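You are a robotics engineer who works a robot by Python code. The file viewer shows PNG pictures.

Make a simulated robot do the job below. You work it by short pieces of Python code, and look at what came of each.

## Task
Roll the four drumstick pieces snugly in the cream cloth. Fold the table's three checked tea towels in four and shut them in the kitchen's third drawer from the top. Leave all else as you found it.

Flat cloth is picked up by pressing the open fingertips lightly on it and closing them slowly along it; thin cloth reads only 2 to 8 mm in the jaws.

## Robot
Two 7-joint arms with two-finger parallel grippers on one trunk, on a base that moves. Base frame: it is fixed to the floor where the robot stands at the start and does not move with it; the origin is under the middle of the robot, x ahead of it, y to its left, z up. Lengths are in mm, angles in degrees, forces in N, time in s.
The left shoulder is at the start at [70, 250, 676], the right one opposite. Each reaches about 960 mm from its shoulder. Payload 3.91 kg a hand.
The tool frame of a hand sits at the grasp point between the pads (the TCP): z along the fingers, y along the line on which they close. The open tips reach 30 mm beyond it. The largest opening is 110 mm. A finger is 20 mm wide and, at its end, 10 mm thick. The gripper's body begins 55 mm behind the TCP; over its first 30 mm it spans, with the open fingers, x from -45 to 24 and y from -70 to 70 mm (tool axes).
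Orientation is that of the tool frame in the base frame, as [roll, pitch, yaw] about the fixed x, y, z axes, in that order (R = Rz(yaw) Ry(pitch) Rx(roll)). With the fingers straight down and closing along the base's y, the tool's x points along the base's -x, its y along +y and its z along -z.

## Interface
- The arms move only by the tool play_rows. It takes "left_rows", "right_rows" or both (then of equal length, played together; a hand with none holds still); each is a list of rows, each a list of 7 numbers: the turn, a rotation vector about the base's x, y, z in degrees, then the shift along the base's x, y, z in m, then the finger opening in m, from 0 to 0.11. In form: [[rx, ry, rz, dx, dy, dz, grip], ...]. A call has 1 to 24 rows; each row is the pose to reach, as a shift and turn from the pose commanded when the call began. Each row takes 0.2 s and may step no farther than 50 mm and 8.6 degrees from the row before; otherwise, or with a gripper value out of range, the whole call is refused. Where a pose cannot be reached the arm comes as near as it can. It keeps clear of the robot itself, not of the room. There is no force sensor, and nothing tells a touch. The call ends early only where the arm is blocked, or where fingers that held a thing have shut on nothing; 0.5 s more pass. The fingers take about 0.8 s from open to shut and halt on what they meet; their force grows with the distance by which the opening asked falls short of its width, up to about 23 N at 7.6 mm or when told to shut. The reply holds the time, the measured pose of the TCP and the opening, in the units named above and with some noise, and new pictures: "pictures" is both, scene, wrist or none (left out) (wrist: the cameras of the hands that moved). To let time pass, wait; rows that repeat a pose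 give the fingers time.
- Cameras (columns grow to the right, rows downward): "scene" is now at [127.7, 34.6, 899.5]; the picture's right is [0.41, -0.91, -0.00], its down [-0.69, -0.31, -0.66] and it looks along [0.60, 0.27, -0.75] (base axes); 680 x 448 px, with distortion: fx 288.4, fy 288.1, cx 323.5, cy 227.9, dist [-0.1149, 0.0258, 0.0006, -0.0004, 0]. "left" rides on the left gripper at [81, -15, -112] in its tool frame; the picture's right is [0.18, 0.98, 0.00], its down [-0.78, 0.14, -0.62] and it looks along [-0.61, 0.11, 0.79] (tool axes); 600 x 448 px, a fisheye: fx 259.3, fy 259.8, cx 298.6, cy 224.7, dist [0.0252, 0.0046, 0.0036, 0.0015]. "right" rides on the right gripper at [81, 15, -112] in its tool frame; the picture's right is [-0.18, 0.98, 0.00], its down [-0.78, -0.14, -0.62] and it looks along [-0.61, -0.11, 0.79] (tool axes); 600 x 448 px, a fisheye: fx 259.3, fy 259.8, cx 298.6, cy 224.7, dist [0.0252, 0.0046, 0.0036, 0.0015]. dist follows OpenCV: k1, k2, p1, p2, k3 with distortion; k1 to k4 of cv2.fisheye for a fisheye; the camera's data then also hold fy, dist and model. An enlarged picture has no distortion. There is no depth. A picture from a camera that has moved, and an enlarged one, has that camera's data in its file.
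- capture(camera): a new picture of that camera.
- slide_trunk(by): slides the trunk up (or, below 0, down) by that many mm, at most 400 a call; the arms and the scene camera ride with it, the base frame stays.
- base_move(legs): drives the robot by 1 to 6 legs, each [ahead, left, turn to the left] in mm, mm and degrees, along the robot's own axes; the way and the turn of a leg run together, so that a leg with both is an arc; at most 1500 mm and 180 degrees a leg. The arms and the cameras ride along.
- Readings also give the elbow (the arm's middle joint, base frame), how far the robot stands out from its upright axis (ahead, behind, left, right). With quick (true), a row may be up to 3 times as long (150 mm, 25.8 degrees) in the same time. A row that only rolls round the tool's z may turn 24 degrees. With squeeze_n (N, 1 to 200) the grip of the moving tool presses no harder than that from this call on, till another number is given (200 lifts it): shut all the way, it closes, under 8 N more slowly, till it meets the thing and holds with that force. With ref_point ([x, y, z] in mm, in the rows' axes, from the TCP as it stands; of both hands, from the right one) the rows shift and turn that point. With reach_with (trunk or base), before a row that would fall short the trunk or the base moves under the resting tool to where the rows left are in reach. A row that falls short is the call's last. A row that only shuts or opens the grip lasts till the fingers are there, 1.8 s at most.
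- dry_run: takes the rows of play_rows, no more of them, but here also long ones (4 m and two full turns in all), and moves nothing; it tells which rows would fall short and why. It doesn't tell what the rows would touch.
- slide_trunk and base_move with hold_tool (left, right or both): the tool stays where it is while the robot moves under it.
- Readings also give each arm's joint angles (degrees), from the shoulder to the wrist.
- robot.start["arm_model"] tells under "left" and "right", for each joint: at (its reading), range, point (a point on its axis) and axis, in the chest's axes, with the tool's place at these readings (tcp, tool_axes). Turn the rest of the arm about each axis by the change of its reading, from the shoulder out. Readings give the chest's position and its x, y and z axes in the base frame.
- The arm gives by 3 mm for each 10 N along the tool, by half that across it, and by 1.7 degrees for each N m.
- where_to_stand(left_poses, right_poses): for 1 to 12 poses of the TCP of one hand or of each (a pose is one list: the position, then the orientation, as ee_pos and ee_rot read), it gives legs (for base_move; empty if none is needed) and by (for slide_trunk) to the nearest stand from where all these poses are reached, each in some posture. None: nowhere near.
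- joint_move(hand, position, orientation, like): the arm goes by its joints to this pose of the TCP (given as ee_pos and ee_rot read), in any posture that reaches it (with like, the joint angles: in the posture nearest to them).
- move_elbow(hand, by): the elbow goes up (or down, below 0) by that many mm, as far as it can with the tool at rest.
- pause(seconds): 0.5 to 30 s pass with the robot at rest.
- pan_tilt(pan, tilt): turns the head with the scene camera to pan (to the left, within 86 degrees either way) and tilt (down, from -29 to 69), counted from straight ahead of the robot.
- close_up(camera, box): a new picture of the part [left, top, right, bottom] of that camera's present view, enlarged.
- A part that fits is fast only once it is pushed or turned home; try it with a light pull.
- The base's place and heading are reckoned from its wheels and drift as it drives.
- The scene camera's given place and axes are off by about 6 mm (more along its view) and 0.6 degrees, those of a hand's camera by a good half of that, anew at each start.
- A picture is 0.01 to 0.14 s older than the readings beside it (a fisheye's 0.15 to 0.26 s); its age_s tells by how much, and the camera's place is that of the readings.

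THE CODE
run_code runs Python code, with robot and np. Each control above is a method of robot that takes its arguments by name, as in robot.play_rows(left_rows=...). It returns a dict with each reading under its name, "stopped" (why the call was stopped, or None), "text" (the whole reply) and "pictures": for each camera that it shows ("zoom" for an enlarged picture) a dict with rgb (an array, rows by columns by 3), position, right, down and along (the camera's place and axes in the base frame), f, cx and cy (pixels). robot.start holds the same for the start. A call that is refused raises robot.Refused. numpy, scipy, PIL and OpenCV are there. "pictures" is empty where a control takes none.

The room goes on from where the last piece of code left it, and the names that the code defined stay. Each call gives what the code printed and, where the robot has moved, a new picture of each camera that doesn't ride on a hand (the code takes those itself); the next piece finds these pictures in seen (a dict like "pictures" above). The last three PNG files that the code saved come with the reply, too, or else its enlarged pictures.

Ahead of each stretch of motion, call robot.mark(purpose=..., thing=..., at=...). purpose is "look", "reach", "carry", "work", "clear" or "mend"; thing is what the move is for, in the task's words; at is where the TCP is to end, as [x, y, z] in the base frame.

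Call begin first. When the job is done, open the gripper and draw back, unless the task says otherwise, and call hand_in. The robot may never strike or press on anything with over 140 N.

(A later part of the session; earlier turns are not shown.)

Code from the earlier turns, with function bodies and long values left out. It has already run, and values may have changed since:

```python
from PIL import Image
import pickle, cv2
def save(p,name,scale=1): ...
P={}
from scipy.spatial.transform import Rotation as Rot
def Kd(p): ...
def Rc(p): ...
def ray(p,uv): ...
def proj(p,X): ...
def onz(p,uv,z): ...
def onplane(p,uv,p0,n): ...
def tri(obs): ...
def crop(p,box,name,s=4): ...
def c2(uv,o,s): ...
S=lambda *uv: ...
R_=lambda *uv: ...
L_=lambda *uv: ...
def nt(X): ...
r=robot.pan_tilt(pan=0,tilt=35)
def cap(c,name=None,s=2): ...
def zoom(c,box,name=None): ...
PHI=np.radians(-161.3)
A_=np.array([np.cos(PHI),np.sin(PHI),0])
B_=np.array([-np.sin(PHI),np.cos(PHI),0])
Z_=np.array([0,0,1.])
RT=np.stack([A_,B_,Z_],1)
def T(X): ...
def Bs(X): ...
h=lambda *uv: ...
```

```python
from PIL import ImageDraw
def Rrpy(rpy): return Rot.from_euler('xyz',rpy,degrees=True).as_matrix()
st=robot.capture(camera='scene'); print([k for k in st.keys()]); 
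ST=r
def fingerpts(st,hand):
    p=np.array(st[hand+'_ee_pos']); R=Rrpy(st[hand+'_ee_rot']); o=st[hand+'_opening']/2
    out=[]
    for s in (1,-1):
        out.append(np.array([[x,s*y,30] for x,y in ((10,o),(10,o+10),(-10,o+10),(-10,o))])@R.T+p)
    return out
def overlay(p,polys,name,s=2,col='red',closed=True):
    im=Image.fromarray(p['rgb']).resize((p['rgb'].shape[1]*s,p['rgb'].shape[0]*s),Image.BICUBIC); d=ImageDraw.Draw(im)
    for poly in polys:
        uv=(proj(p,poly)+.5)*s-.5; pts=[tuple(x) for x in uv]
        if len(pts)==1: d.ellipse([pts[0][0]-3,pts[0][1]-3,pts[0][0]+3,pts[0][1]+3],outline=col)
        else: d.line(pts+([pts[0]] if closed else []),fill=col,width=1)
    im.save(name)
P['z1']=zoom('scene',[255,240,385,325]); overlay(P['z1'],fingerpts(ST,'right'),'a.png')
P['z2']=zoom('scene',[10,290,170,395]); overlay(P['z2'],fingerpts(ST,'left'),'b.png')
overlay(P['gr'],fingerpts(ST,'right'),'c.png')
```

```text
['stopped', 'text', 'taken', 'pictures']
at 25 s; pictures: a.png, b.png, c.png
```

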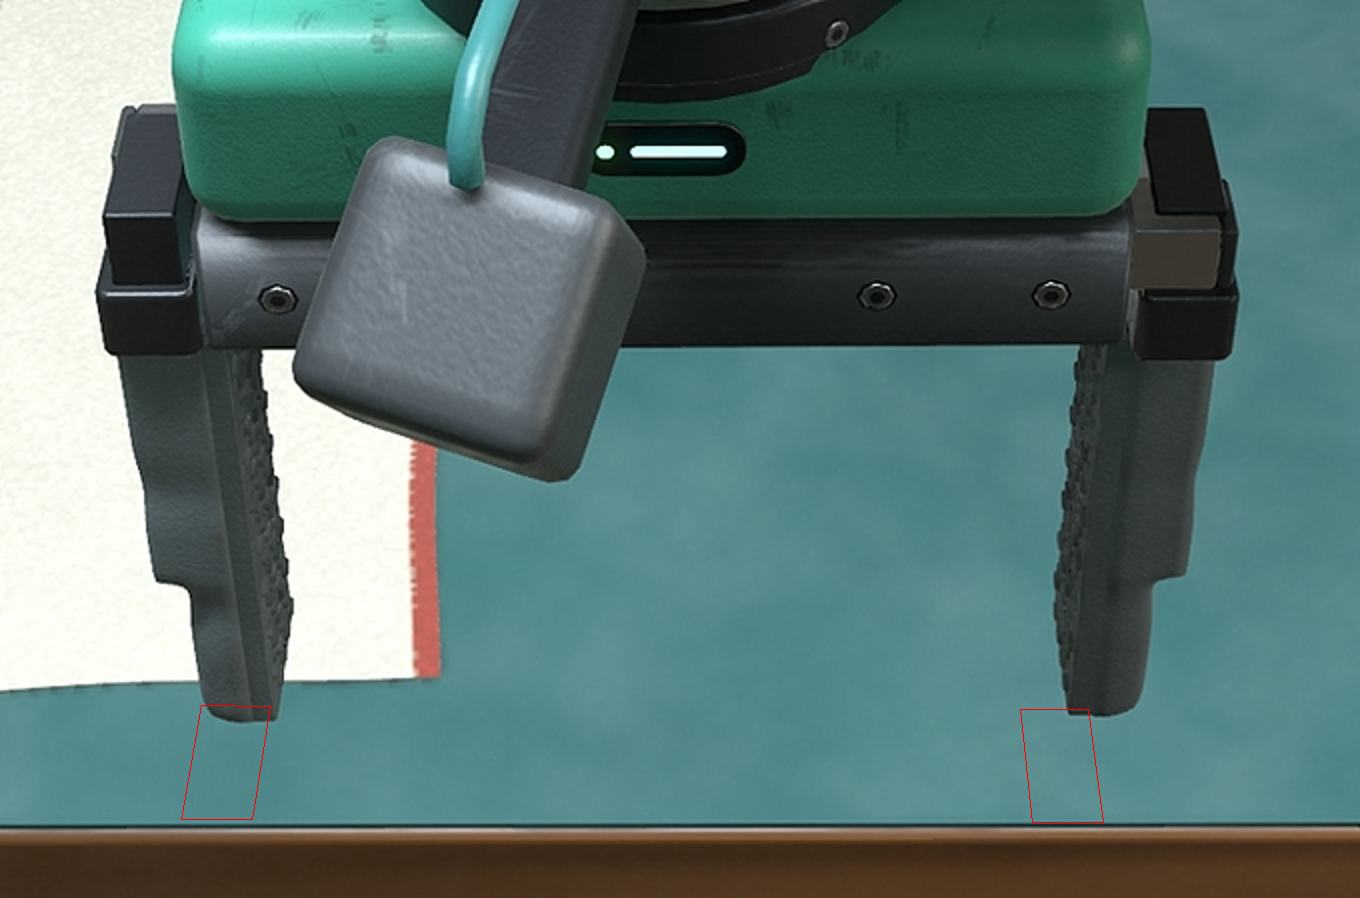

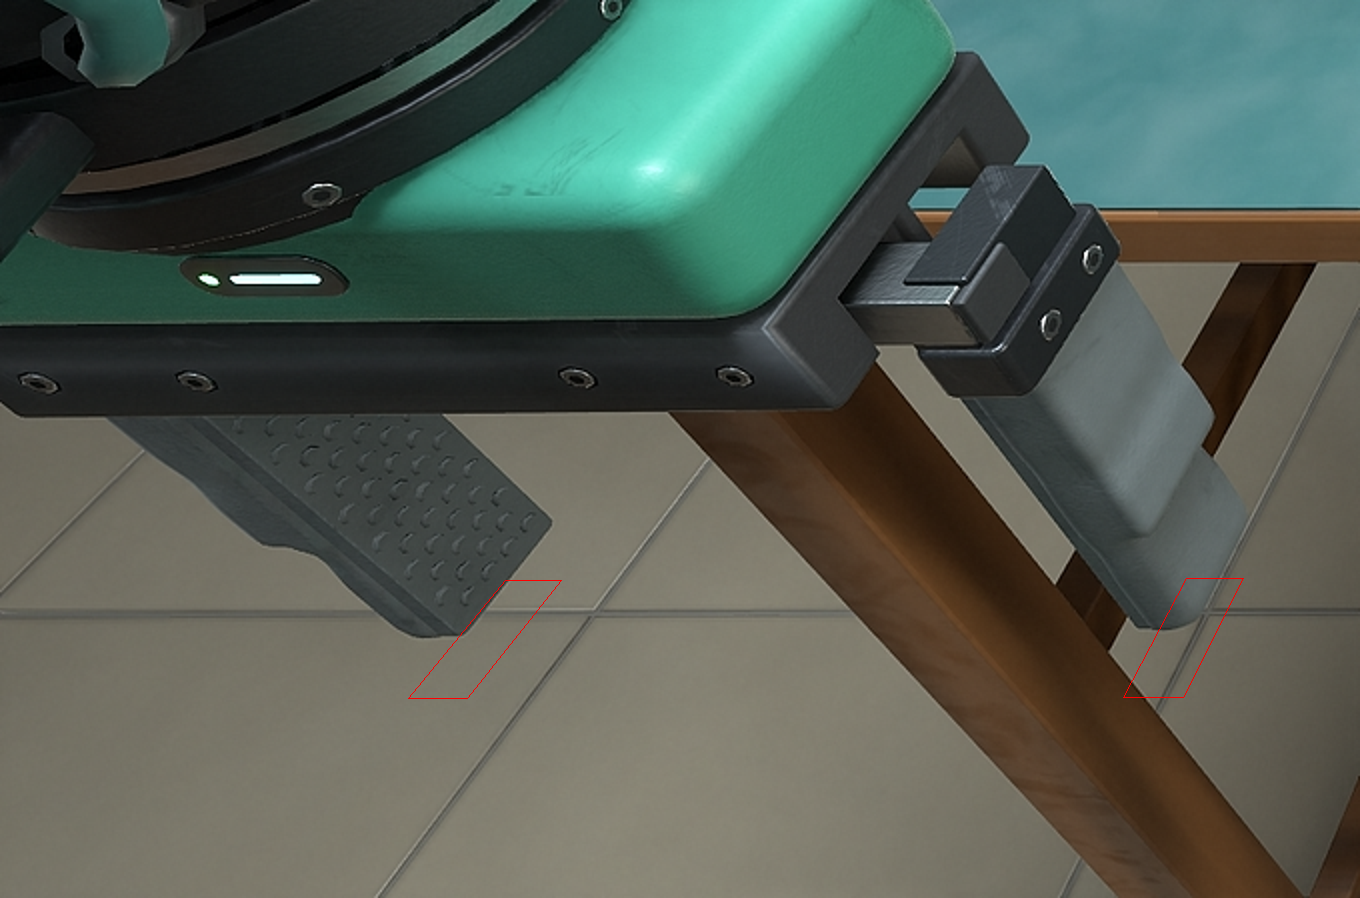

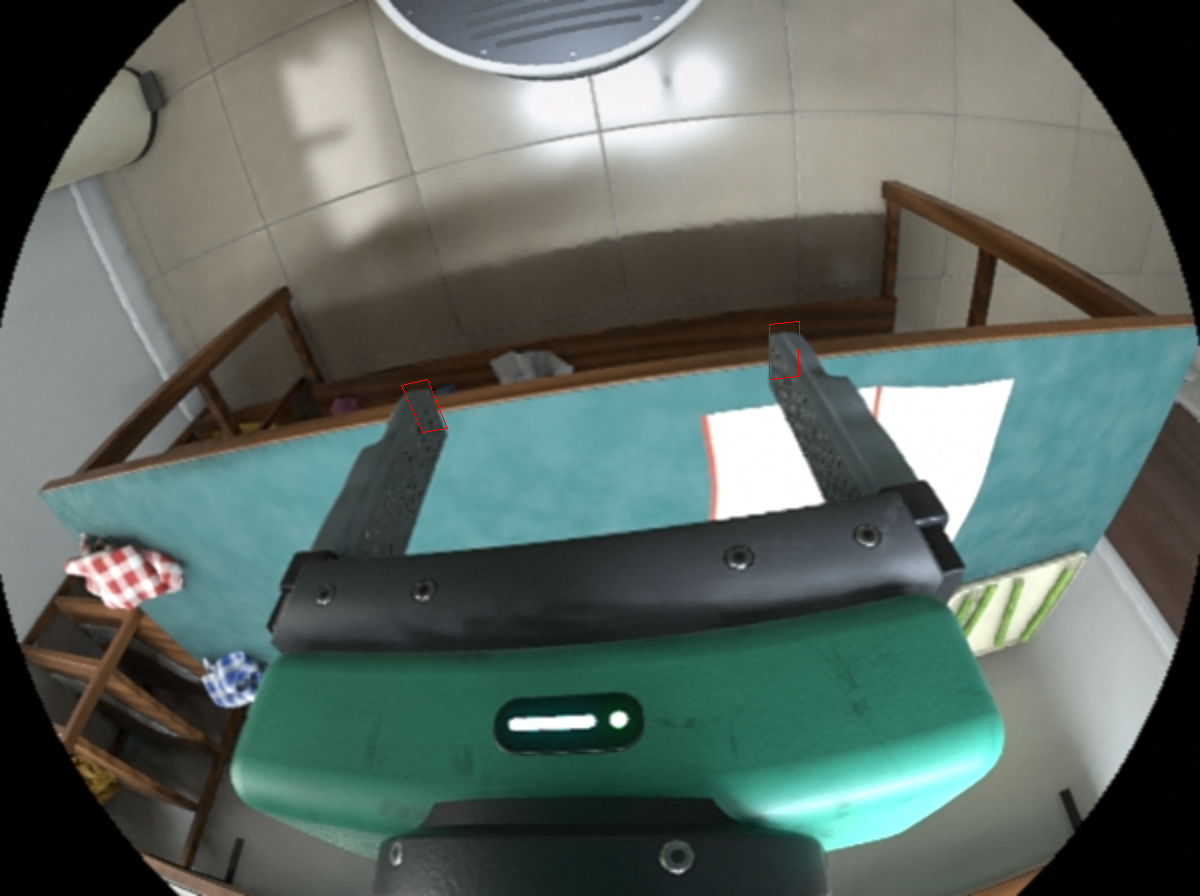

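```python
def rectify(p,z,a0,a1,b0,b1,res=1.0):
    # top view in table frame: up=+a, left=+b
    aa=np.arange(a1,a0,-res); bb=np.arange(b1,b0,-res)
    Bg,Ag=np.meshgrid(bb,aa); X=Bs(np.stack([Ag,Bg,np.full_like(Ag,z,dtype=float)],-1).reshape(-1,3))
    c=(X-p['position'])@Rc(p); K,d=Kd(p); m=p.get('model',None)
    if m=='fisheye': uv=proj(p,X); bad=c[:,2]<0
    else:
        x=c[:,0]/c[:,2]; y=c[:,1]/c[:,2]; r2=x*x+y*y; bad=(c[:,2]<=0)
        if m is not None:
            k=1+d[0]*r2+d[1]*r2*r2; x,y=x*k+2*d[2]*x*y+d[3]*(r2+2*x*x), y*k+d[2]*(r2+2*y*y)+2*d[3]*x*y
        uv=np.c_[x*K[0,0]+K[0,2],y*K[1,1]+K[1,2]]
    uv[bad]=-10
    uv=uv.reshape(len(aa),len(bb),2).astype(np.float32)
    return cv2.remap(p['rgb'],uv[...,0],uv[...,1],cv2.INTER_CUBIC)
def grid(img,a0,a1,b0,b1,res,step=50,col=(255,255,0)):
    im=Image.fromarray(img); d=ImageDraw.Draw(im,'RGBA')
    for a in np.arange(np.ceil(a0/step)*step,a1,step):
        y=(a1-a)/res; d.line([0,y,im.width,y],fill=col+(70,)); d.text((2,y-11),str(int(a)),fill=col+(255,))
    for b in np.arange(np.ceil(b0/step)*step,b1,step):
        x=(b1-b)/res; d.line([x,0,x,im.height],fill=col+(70,)); d.text((x+2,2),str(int(b)),fill=col+(255,))
    return im
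ims=[grid(rectify(P[k],0,100,1100,-1400,900,2),100,1100,-1400,900,2,200) for k in ('g','gl','gr')]
W=Image.new('RGB',(ims[0].width,sum(i.height for i in ims)))
for j,i in enumerate(ims): W.paste(i,(0,j*i.height))
W.save('a.png')
```

```text
at 25 s; pictures: a.png
```

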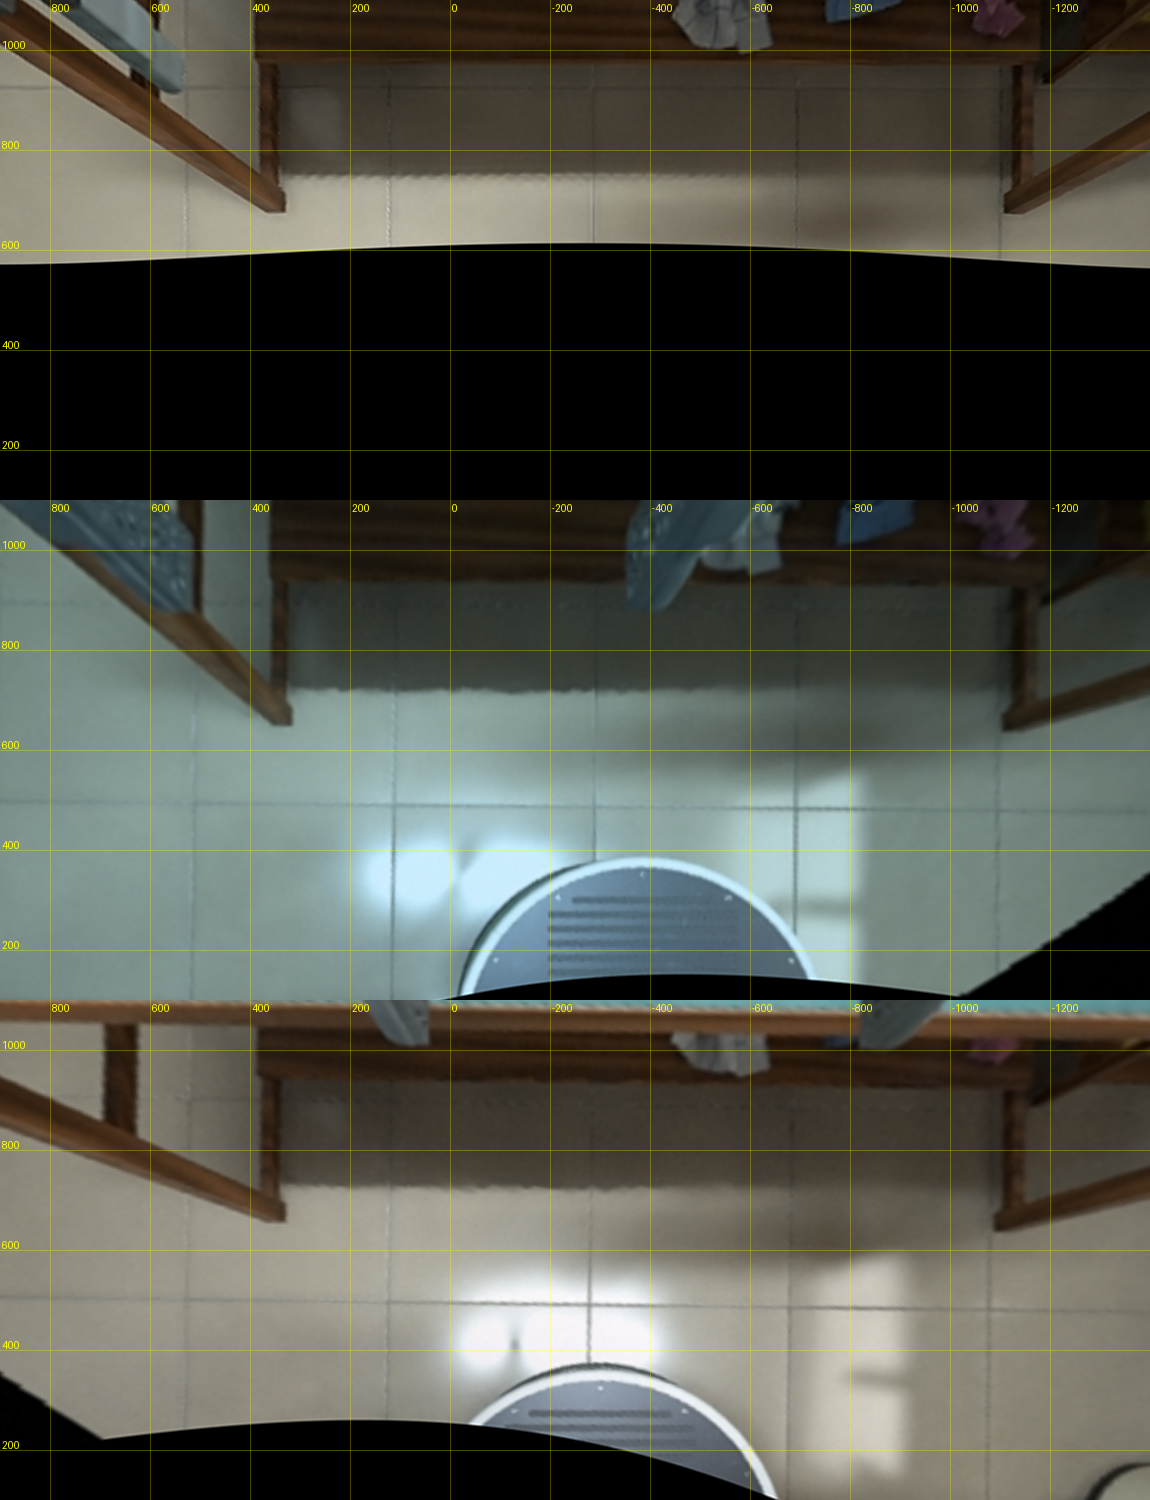

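```python
P['zr1']=zoom('right',[330,140,530,290],'a.png')
P['zr2']=zoom('right',[440,240,580,345],'b.png')
P['zl1']=zoom('left',[170,130,420,290],'c.png')
for k in ('zr1','zr2','zl1'): print({kk:(v if kk!='rgb' else v.shape) for kk,v in P[k].items()})
for k,nm in (('zr1','a.png'),('zr2','b.png'),('zl1','c.png')): save(P[k],nm,2)
```

```text
{'position': array([-501.3,  119.7, 1114. ]), 'right': array([ 0.1, -1. ,  0. ]), 'down': array([-0.8, -0.1,  0.6]), 'along': array([-0.6, -0.1, -0.8]), 'f': 534.3, 'cx': -65.1, 'cy': 329.4, 'age_s': 0.217, 'rgb': (600, 600, 3)}
{'position': array([-501.3,  119.7, 1114. ]), 'right': array([ 0.1, -1. ,  0. ]), 'down': array([-0.8, -0.1,  0.6]), 'along': array([-0.6, -0.1, -0.8]), 'f': 288.5, 'cx': -19.0, 'cy': -19.0, 'age_s': 0.217, 'rgb': (600, 600, 3)}
{'position': array([-328.8,  -74. , 1119.7]), 'right': array([ 0.5, -0.9, -0. ]), 'down': array([-0.7, -0.4,  0.6]), 'along': array([-0.5, -0.3, -0.8]), 'f': 551.5, 'cx': 310.0, 'cy': 337.1, 'age_s': 0.205, 'rgb': (600, 600, 3)}
at 25 s; pictures: a.png, b.png, c.png
```

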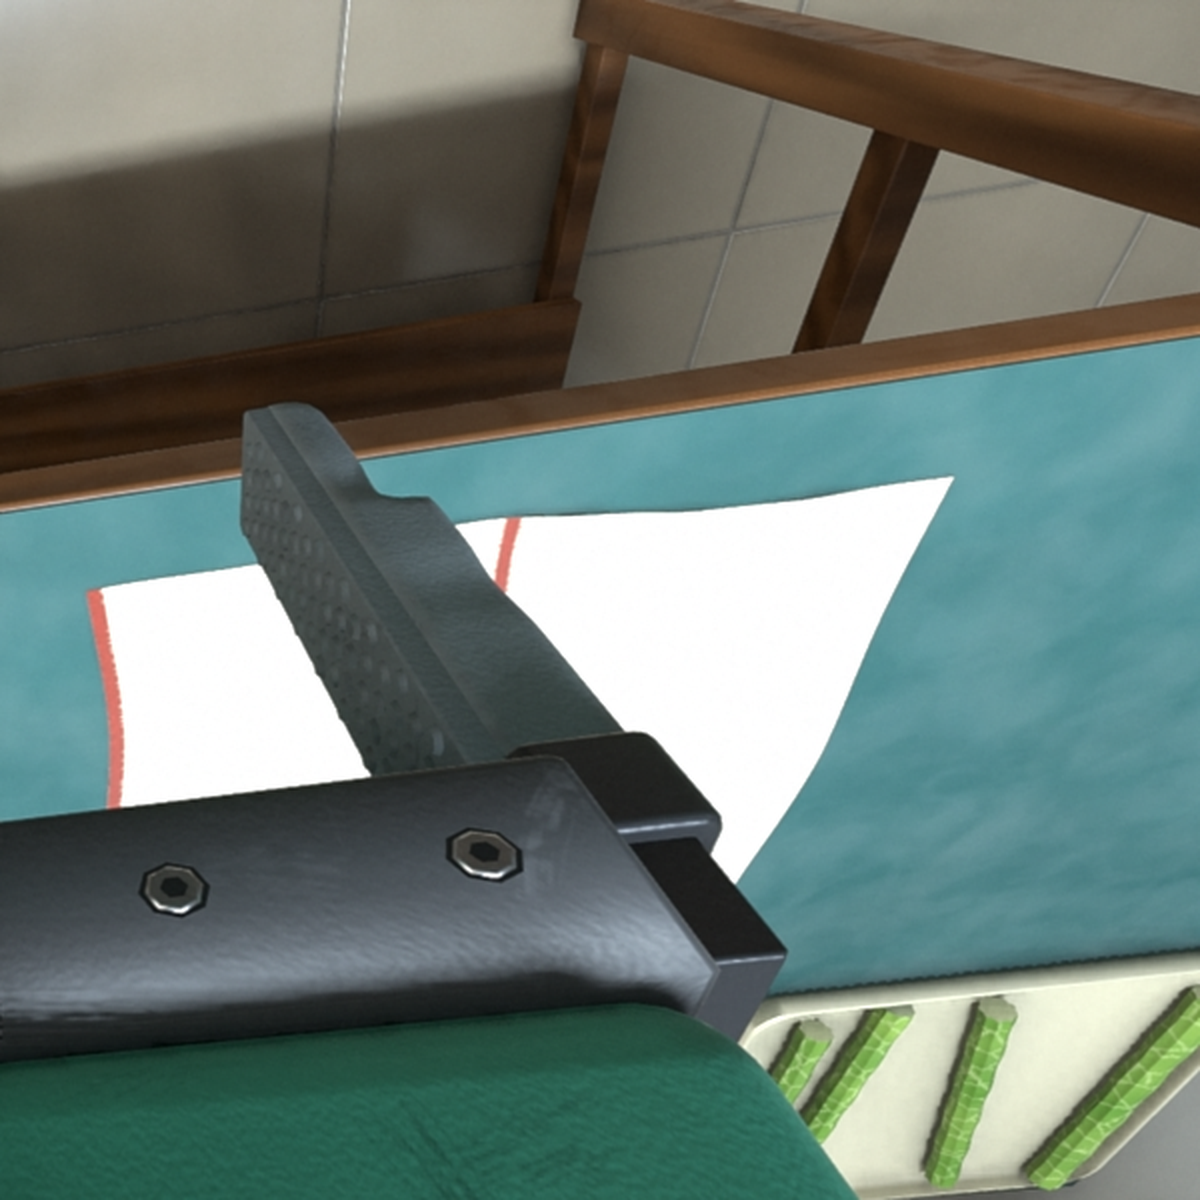

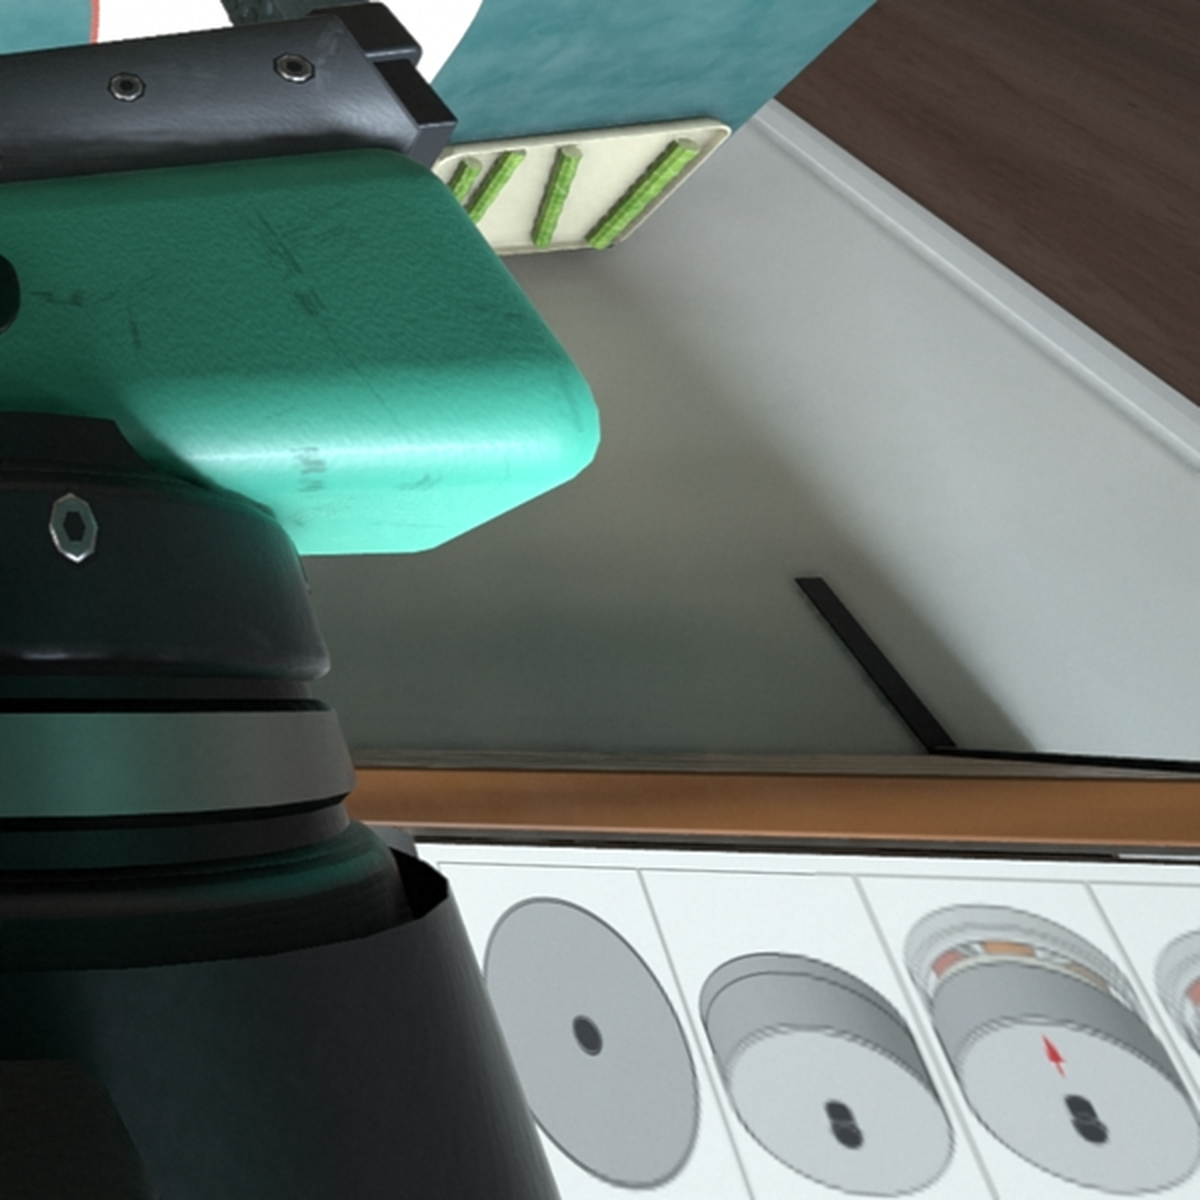

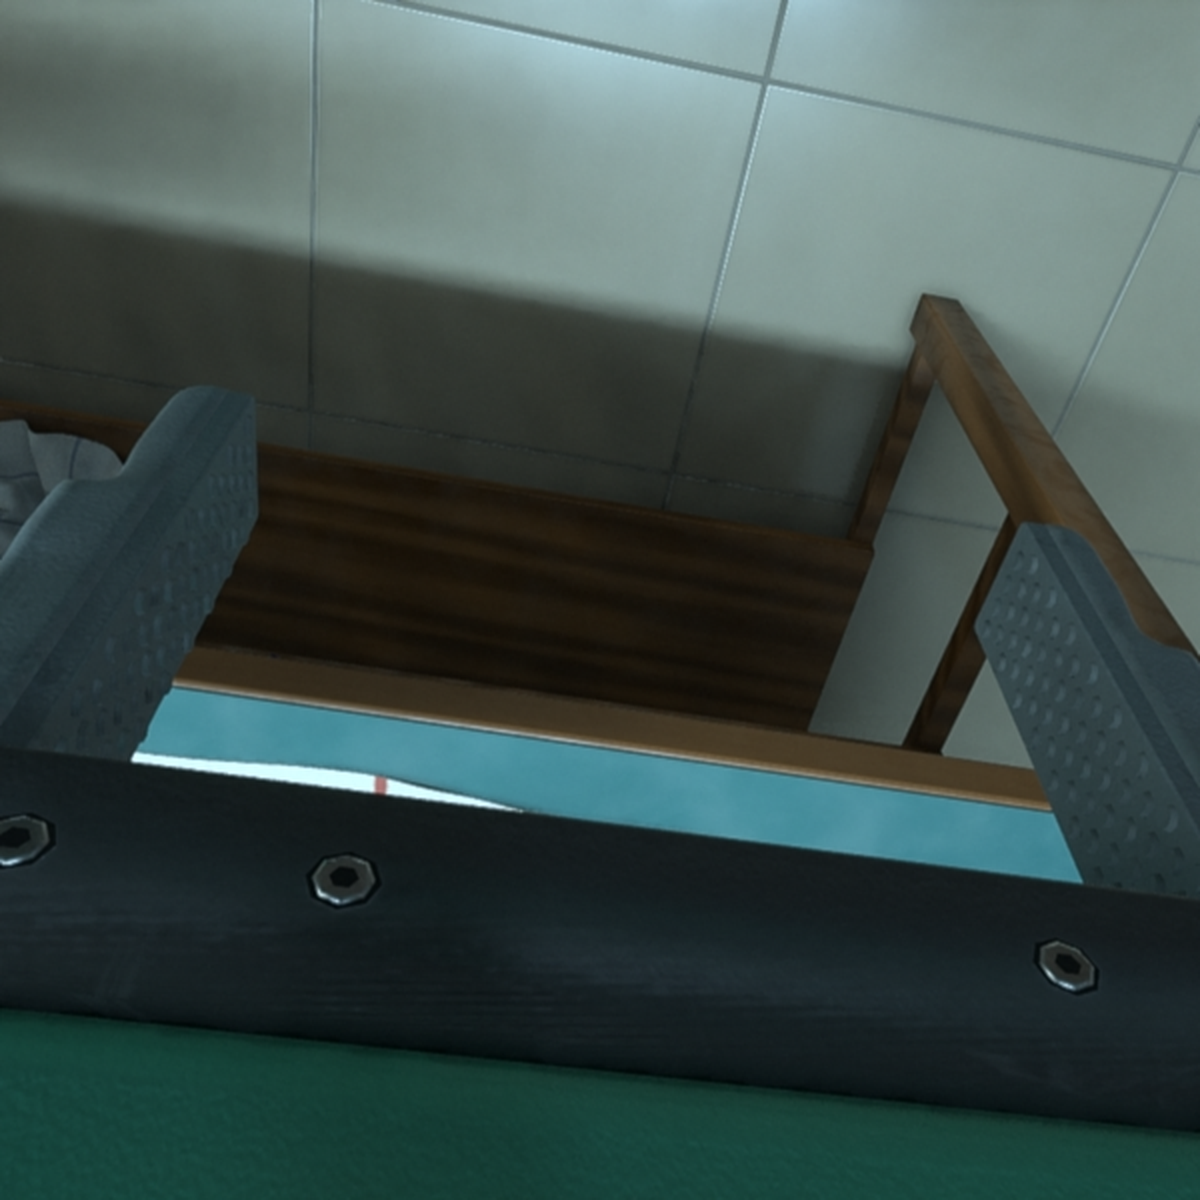

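```python
from scipy.optimize import least_squares
def corr(p,c):
    q=dict(p); R=Rc(p); R2=R@Rot.from_rotvec(np.radians(c[:3])).as_matrix()
    q['position']=np.array(p['position'],float)+R@c[3:6]; q['right'],q['down'],q['along']=R2[:,0],R2[:,1],R2[:,2]; return q
def rp(k,x,y,j): return (P[k],proj(P[k],Bs([1100-2*(y+.5-500*j)+1,900-2*(x+.5)+1,0]))[0])
FL=[] # cam,pic,uv,(i,j),sigma px
for x,y,j in [(186,88,2),(388,88,1),(593,89,0),(797,89,-1),(1001,89,-2)]: FL.append(('scene',*rp('g',x,y,0),(1,j),.6))
for x,y,j in [(193,802,2),(393,805,1),(595,807,0),(796,809,-1),(997,810,-2)]: FL.append(('left',*rp('gl',x,y,1),(0,j),.6))
for x,y,j in [(187,1300,2),(387,1302,1),(589,1305,0),(790,1307,-1),(989,1309,-2)]: FL.append(('right',*rp('gr',x,y,2),(0,j),.6))
FL+=[('right',P['zr1'],h(319,298),(1,1),1),('right',P['zr1'],h(733,232),(1,2),1),('left',P['zl1'],h(767,81),(0,1),1),('left',P['zl1'],h(1180,167),(0,2),1),('left',P['zl1'],h(310,411),(1,0),1),('left',P['zl1'],h(673,472),(1,1),1)]
PT=dict(nl=[('scene',P['gz'],(212,387)),('right',P['zr1'],h(953,476))],nr=[('scene',P['z1'],h(441,677)),('right',P['zr1'],h(87,591))],
 st=[('scene',P['gz'],(389.5,396)),('right',P['zr1'],h(514,517)),('left',P['zl1'],h(381,776))],
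 s4=[('scene',P['gz'],(283,151)),('right',P['zr1'],h(816,1030))],s3=[('scene',P['gz'],(250,156)),('right',P['zr1'],h(904,1010))],s2=[('scene',P['gz'],(208,153)),('right',P['zr1'],h(997,1008))],
 lL=[('scene',*rp('g',285,212,0)),('left',*rp('gl',292,725,1)),('right',*rp('gr',286,1221,2))],lR=[('scene',*rp('g',1005,213,0)),('left',*rp('gl',1003,730,1)),('right',*rp('gr',995,1231,2))])
FT=[('right',P['zr1'],h(245,412),'right',1,1,2),('right',P['zr1'],h(241,530),'right',-1,1,2),('right',P['gr'],h(444,431),'right',-1,-1,1),('right',P['gr'],h(430,391),'right',1,-1,1),
 ('left',P['zl1'],h(255,396),'left',1,-1,2),('left',P['zl1'],h(257,520),'left',-1,-1,2),('left',P['zl1'],h(1022,523),'left',1,1,2),('left',P['zl1'],h(975,628),'left',-1,1,2),
 ('scene',P['z1'],h(277,718),'right',1,1,2),('scene',P['z1'],h(1069,713),'right',1,-1,2),('scene',P['z2'],h(463,635),'left',1,1,2),('scene',P['z2'],h(552,522),'left',-1,1,2),('scene',P['z2'],h(1138,628),'left',1,-1,2)]
keys=list(PT)
def unpack(x): return dict(scene=x[0:6],left=x[6:12],right=x[12:18]),dict(left=x[18:24],right=x[24:30]),x[30:34],x[34:36],x[36:].reshape(-1,3)
def toolmove(X,hand,o,vec=False):
    p=np.array(ST[hand+'_ee_pos']); R=Rot.from_rotvec(np.radians(o[3:])).as_matrix()
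    return X@R.T if vec else (X-p)@R.T+p+o[:3]
def cam(c,p,C,O):
    q=corr(p,C[c])
    if c!='scene':
        q['position']=toolmove(q['position'],c,O[c])
        for k in ('right','down','along'): q[k]=toolmove(q[k],c,O[c],True)
    return q
def res(x):
    C,O,g,w,X=unpack(x); r=[]
    for c,p,uv,(i,j),s in FL:
        ca,sa=np.cos(np.radians(g[2])),np.sin(np.radians(g[2]))
        Y=Bs([g[0]+g[3]*(i*ca-j*sa),g[1]+g[3]*(i*sa+j*ca),0]); r+=list((proj(cam(c,p,C,O),Y)[0]-uv)/s)
    for k,Y in zip(keys,X):
        for c,p,uv in PT[k]: r+=list((proj(cam(c,p,C,O),Y)[0]-uv)/1.0)
    for c,p,uv,hd,sx,sy,s in FT:
        Y=np.array(ST[hd+'_ee_pos'])+Rrpy(ST[hd+'_ee_rot'])@[sx*w[0],sy*55,w[1]]; r+=list((proj(cam(c,p,C,O),toolmove(Y,hd,O[hd]))[0]-uv)/s)
    r+=list(C['scene']/[.6,.6,.6,4,4,7])
    for c in ('left','right'): r+=list(C[c]/[.3,.3,.3,2,2,3])+list(O[c]/[2,2,2,.25,.25,.25])
    r+=[(g[3]-400)/3,(w[0]-9)/1,(w[1]-30)/.7,X[-1,2]/3,X[-2,2]/3]
    return np.array(r)
x0=np.r_[np.zeros(30),490,-290,0,400,9,30,np.concatenate([tri([(p,uv) for c,p,uv in PT[k]])[0] for k in keys])]
sol=least_squares(res,x0); C,O,g,w,X=unpack(sol.x)
np.set_printoptions(precision=2)
print(C,O,g,w,sep='\n'); print({k:T(y).round(1) for k,y in zip(keys,X)}); print(sol.fun.round(1))
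cov=np.linalg.inv(sol.jac.T@sol.jac); print(np.sqrt(np.diag(cov))[[0,1,2,3,4,5,38,41,44]])
```

```text
{'scene': array([-0.98,  0.36,  0.17, -5.75,  7.28,  5.61]), 'left': array([-0.03,  0.04,  0.06, -2.18, -0.61,  1.3 ]), 'right': array([ 0.07, -0.04, -0.28,  0.14, -2.34,  0.34])}
{'left': array([-0.16,  0.52,  1.09, -0.19, -0.02,  0.12]), 'right': array([-0.94,  0.63,  0.18,  0.11,  0.06,  0.04])}
[ 488.79 -283.84   -0.47  401.63]
[ 9.36 29.55]
{'nl': array([675.9,  63.4, 778.4]), 'nr': array([ 670. , -235.9,  779.6]), 'st': array([665.9, -83.9, 778.2]), 's4': array([1005.4,  120. ,  788.7]), 's3': array([979.8, 145.5, 798.2]), 's2': array([1002.9,  205. ,  787.7]), 'lL': array([652. , 320.9,   0.1]), 'lR': array([  641. , -1098.3,     0. ])}
[-0.5 -0.2  0.9  0.2  0.3 -0.3  0.2 -0.   0.1  0.2  0.8 -0.4  0.5  0.3  1.3  0.5  0.8  0.4 -0.1 -0.2  1.   0.6 -0.3  0.2  0.2  0.5  0.3  0.  -0.4 -0.1  0.2
  0.2 -0.2 -0.8 -0.6 -1.1 -0.8 -0.3 -0.3  0.1 -0.4  0.7  0.   0.2  0.1  0.2 -0.3 -0.1 -0.5 -0.  -0.9  0.1 -0.6 -0.1 -0.2  0.4  0.3 -0.6  0.2 -0.5 -0.2  0.5
 -0.1  0.5  0.1 -0.3  0.1 -0.3  0.5  0.2  0.4  0.2  0.2 -0.  -0.1  0.1  0.  -0.2 -0.   0.4  0.3  0.1  0.1 -1.1  1.3  1.7 -1.1 -1.  -0.2  0.5  0.1 -0.7 -0.
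  0.3 -0.2 -0.3  1.  -0.3 -0.6  0.5  0.4 -0.2  0.2  0.3 -0.6 -0.  -1.6  0.6  0.3 -1.4  1.8  0.8 -0.1  0.1  0.2 -1.1 -0.3  0.4 -0.1  0.3  0.5 -0.8 -0.1  0.5
  0.2 -0.1 -0.9  0.1 -1.2  0.1 -0.5  0.3  0.1  0.4  0.3  0.1  0.5  0.4 -0.6  0.   0. ]
[ 0.19  0.18  0.15  1.81  1.87  2.09  4.08 11.5   2.58]
at 25 s; pictures: none, as the robot has not moved
```

```python
CAL={k:v.copy() for k,v in C.items()}
PHI=np.radians(-161.75)
A_=np.array([np.cos(PHI),np.sin(PHI),0]); B_=np.array([-np.sin(PHI),np.cos(PHI),0]); RT=np.stack([A_,B_,Z_],1)
def cap(c,name=None,s=2):
    p=corr(robot.capture(camera=c)['pictures'][c],CAL[c])
    if name: save(p,name,s)
    return p
def zoom(c,box,name=None,s=1):
    p=corr(robot.close_up(camera=c,box=[int(b) for b in box])['pictures']['zoom'],CAL[c])
    if name: save(p,name,s)
    return p
def zoomT(c,ptsT,name=None,s=1,pad=4):
    p=cap(c); uv=proj(p,Bs(ptsT)); H,W=p['rgb'].shape[:2]
    lo=np.maximum(uv.min(0)-pad,0); hi=np.minimum(uv.max(0)+pad,[W,H])
    return zoom(c,[lo[0],lo[1],hi[0],hi[1]],name,s)
def boxT(a0,a1,b0,b1,z): return [[a,b,z] for a in (a0,a1) for b in (b0,b1)]
def top(a0,a1,b0,b1,z,res=.5,name='a.png',c='scene',step=50,p=None,ret=False):
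    if p is None: p=zoomT(c,boxT(a0,a1,b0,b1,z))
    img=rectify(p,z,a0,a1,b0,b1,res)
    grid(img,a0,a1,b0,b1,res,step,(255,200,0)).save(name)
    return (p,img) if ret else p
ZT=776
_=top(600,1350,-1200,500,ZT,1.25,'a.png',p=cap('scene'),step=100)
_=top(950,1300,50,420,790,.4,'b.png')
# shelf
g=corr(P['g'],CAL['scene']); print(T(tri([(g,h(306,243)),(corr(P['zr2'],CAL['right']),h(808,578))])[0]))
print(T(tri([(g,h(476,145)),(corr(P['zr2'],CAL['right']),h(587,1035))])[0]))
for a in (1050,1100,1150): print(T(onplane(g,[h(181,214),h(183,224),h(1218,231)],Bs([a,0,0]),A_)))
print(T(onplane(corr(P['zr2'],CAL['right']),[h(600,770),h(600,832)],Bs([1100,0,0]),A_)))
```

```text
[1281.08  329.51 1039.52]
[1095.76  -60.89 1212.11]
[[ 1050.     368.48  1149.21]
 [ 1050.     371.53  1135.31]
 [ 1050.   -1136.7   1137.72]]
[[ 1100.     409.3   1139.2 ]
 [ 1100.     412.54  1124.44]
 [ 1100.   -1189.23  1127.  ]]
[[ 1150.     450.12  1129.19]
 [ 1150.     453.55  1113.57]
 [ 1150.   -1241.77  1116.28]]
[[1100.      9.18 1133.2 ]
 [1100.     -7.65 1154.38]]
at 25 s; pictures: a.png, b.png
```

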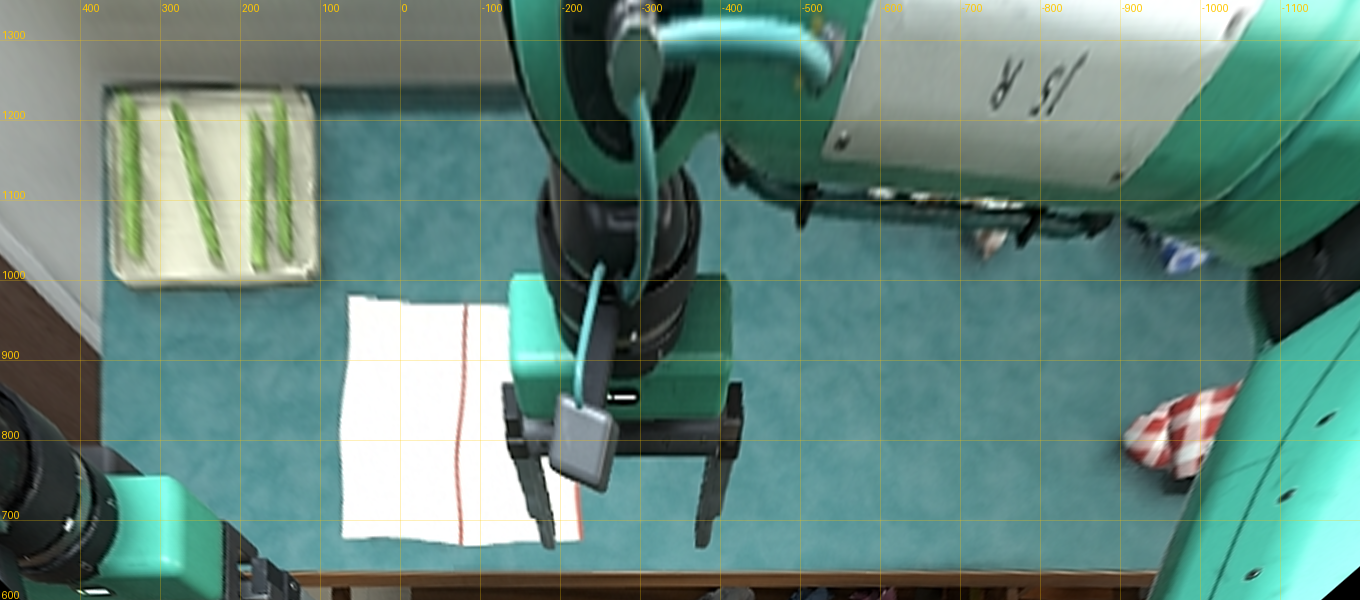

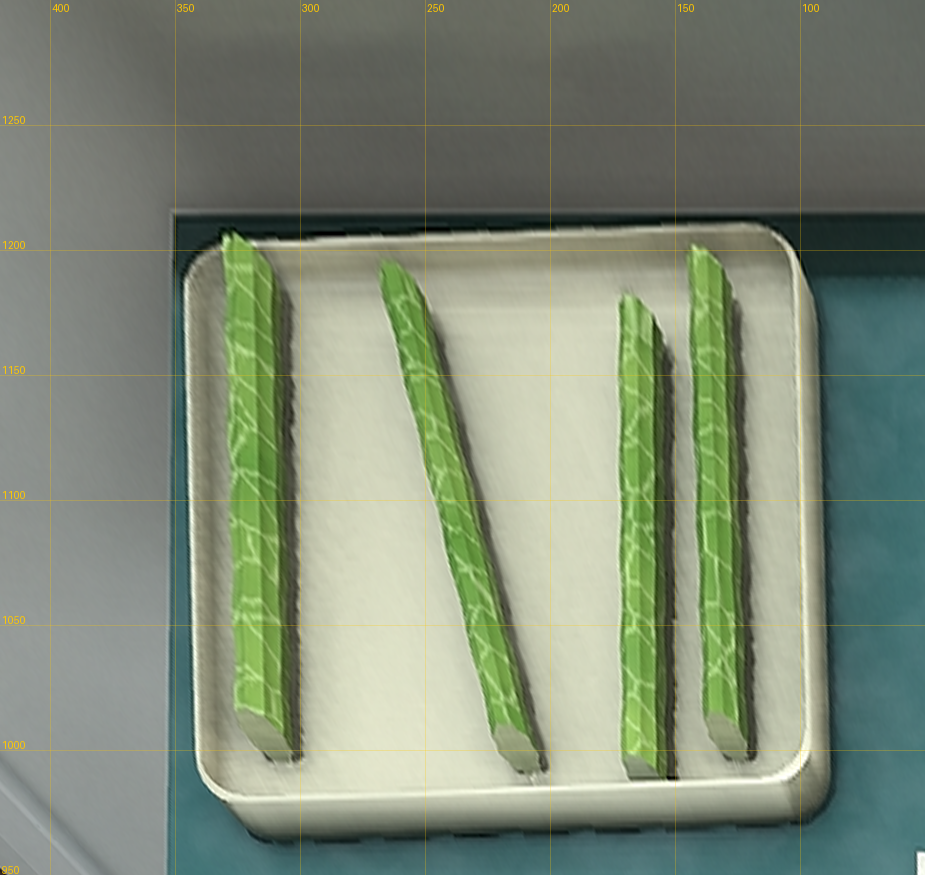

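```python
HANDS=('left','right')
CMD={}
def pose(hd,st=None):
    st=st or ST
    return T(st[hd+'_ee_pos']), RT.T@Rrpy(st[hd+'_ee_rot'])
def sync(hands=HANDS):
    for hd in hands:
        p,R=pose(hd); g=CMD[hd][2] if hd in CMD else ST[hd+'_opening']
        CMD[hd]=(p,R,g)
R0=np.diag([-1.,1,-1])
def ori(psi,fwd=0,side=0):
    # psi: yaw (0 camera toward robot,180 away,270 left,90 right); fwd: wrist leans to +a ; side: wrist leans to +b
    return Rot.from_rotvec([0,np.radians(fwd),0]).as_matrix()@Rot.from_rotvec([-np.radians(side),0,0]).as_matrix()@Rot.from_rotvec([0,0,np.radians(psi)]).as_matrix()@R0
def desc(R):
    up=-R[:,2]; fwd=np.degrees(np.arctan2(up[0],up[2])); side=np.degrees(np.arcsin(up[1]))
    M=ori(0,fwd,side); Q=R0@M.T@R@R0.T
    return np.degrees(np.arctan2(Q[1,0],Q[0,0]))%360,fwd,side
def tip(hd): p,R=pose(hd); return p+30*R[:,2]
def rob(): x,y,hd=ST['robot x, y, heading']; return np.r_[T([x,y,0])[:2],(hd-np.degrees(PHI)+180)%360-180]
def show():
    for hd in HANDS:
        p,R=pose(hd); print(hd,'tip',tip(hd).round(1),'ori',np.round(desc(R),1),'open',ST[hd+'_opening'],'err',(p-CMD[hd][0]).round(1),'q',np.round(ST[hd+'_joint angles']).astype(int),'elb',T(ST[hd+'_elbow']).round())
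    print('t',ST['clock'],'rob',rob().round(1),'chest z',ST['chest position'][2],'stopped',ST['stopped'])
def upd(r):
    global ST
    ST=r; return r
def W(tp,R,g=None):   # waypoint from fingertip-centre position
    return (np.array(tp,float)-30*R[:,2],R,g)
def seg(a,b,n):
    rv=Rot.from_matrix(b[1]@a[1].T).as_rotvec(); gb=a[2] if b[2] is None else b[2]
    ta=a[0]+30*a[1][:,2]; tb=b[0]+30*b[1][:,2]; out=[]
    for s in np.arange(1,n+1)/n:
        R=Rot.from_rotvec(rv*s).as_matrix()@a[1]; out.append((ta+(tb-ta)*s-30*R[:,2],R,a[2]+(gb-a[2])*s))
    return out
def need(a,b,v,w):
    return max(1,int(np.ceil(np.linalg.norm(b[0]-a[0])/v-1e-6)),int(np.ceil(np.degrees(Rot.from_matrix(b[1]@a[1].T).magnitude())/w-1e-6)))
def plan(steps,start=None):
    # steps: list of dict(left=W,right=W,v=,w=,n=)
    cur=dict(start or CMD); used=[hd for hd in HANDS if any(hd in s for s in steps)]; rows={hd:[] for hd in used}
    for s in steps:
        n=max([need(cur[hd],s[hd],s.get('v',42),s.get('w',8)) for hd in used if hd in s]+[s.get('n',1)])
        for hd in used:
            q=seg(cur[hd],s.get(hd,cur[hd]),n); rows[hd]+=q; cur[hd]=q[-1]
    return rows
def torows(seq,c):
    return [[*np.degrees(RT@Rot.from_matrix(R@c[1].T).as_rotvec()).tolist(),*(Bs(p-c[0])/1000).tolist(),float(np.clip(g,0,110))/1000] for p,R,g in seq]
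def play(rows,**kw):
    n=len(next(iter(rows.values()))); k=int(np.ceil(n/24)); m=int(np.ceil(n/k))
    for i in range(0,n,m):
        args={hd+'_rows':torows(s[i:i+m],CMD[hd]) for hd,s in rows.items()}
        r=upd(robot.play_rows(**args,**kw))
        for hd,s in rows.items(): CMD[hd]=s[i:i+m][-1]
        if r['stopped']:
            print('STOPPED',r['stopped'],'chunk',i); sync(list(rows)); return False
    return True
def go(steps,**kw): return play(plan(steps),**kw)
def dry(steps,start=None):
    rows=plan(steps,start); n=len(next(iter(rows.values()))); idx=np.unique(np.linspace(0,n-1,min(n,24)).round().astype(int))
    r=robot.dry_run(**{hd+'_rows':torows([s[i] for i in idx],CMD[hd]) for hd,s in rows.items()}); print(n,'rows;',r['text'][:1500]); return r
def mark(purpose,thing,atT): robot.mark(purpose=purpose,thing=thing,at=[round(float(x)) for x in Bs(atT)])
def drive(a,b,hd=0,**kw):
    c=rob(); t=np.radians(c[2]); d=np.array([a,b])-c[:2]
    r=upd(robot.base_move(legs=[[float(d[0]*np.cos(t)+d[1]*np.sin(t)),float(-d[0]*np.sin(t)+d[1]*np.cos(t)),float(hd-c[2])]],**kw)); sync(); return r
def head(pan,tilt): return upd(robot.pan_tilt(pan=pan,tilt=tilt))
np.set_printoptions(precision=1)
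sync(); show()
mark('reach','the drumstick pieces',[670,200,1000])
drive(350,-70); head(0,50); show()
```

```text
left tip [414.6 -18.5 976.5] ori [0.2 0.4 0.5] open 110.0 err [0. 0. 0.] q [  -6  128   23  144  -54   68 -124] elb [ 207.  263. 1325.]
right tip [ 518.8 -284.2  971. ] ori [ 0.2  0.4 -0.3] open 110.0 err [0. 0. 0.] q [ 98  18 -80 114 -77  98 -82] elb [ 551. -651. 1133.]
t 25.4 rob [  96.8 -295.5    0.3] chest z 1074.5 stopped None
left tip [680.4 205.6 976.6] ori [359.2   0.4   0.5] open 110.0 err [ 2.2  1.6 -1.1] q [  -6  128   23  144  -54   68 -124] elb [ 478.  490. 1325.]
right tip [780.1 -61.9 970.9] ori [359.3   0.4  -0.3] open 110.0 err [ 1.8  1.5 -1. ] q [ 98  18 -79 115 -77  98 -82] elb [ 806. -429. 1133.]
t 28.9 rob [355.8 -72.1  -0.4] chest z 1074.4 stopped None
at 29 s; pictures: scene
```

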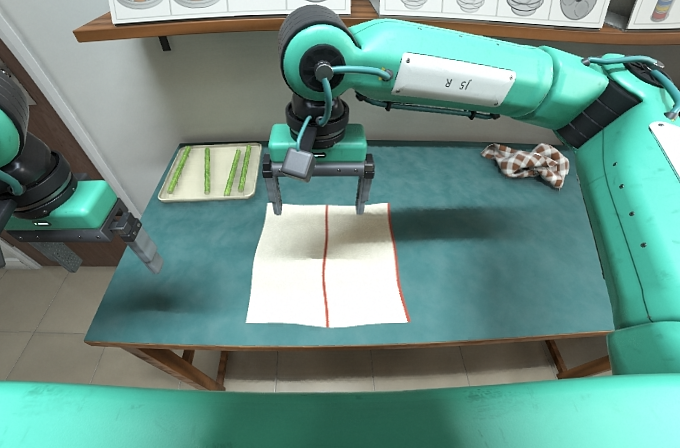

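```python
sync()
pS=top(950,1250,70,380,787,.3,'a.png',step=25)
pC=top(620,1020,-280,130,778,.45,'b.png')
zoomT('scene',boxT(980,1220,90,350,787),'c.png',2)
dry([dict(left=W([850,200,950],ori(90),80),right=W([760,-220,970],ori(-90),80)),dict(left=W([1050,150,860],ori(180),60),right=W([740,-380,950],ori(-180),50)),dict(left=W([1090,150,782],ori(180),60))])
```

```text
27 rows; left hand would fall short: row 21, 22, 23, 24 (row 21: joint 1, 2 at its end (1 is at the shoulder); short by 27.0 mm and 227.0 degrees; another posture of the arm reaches the last pose; with reach_with the robot looks for a place from which the rows are in reach)
at 29 s; pictures: scene, a.png, b.png, c.png
```

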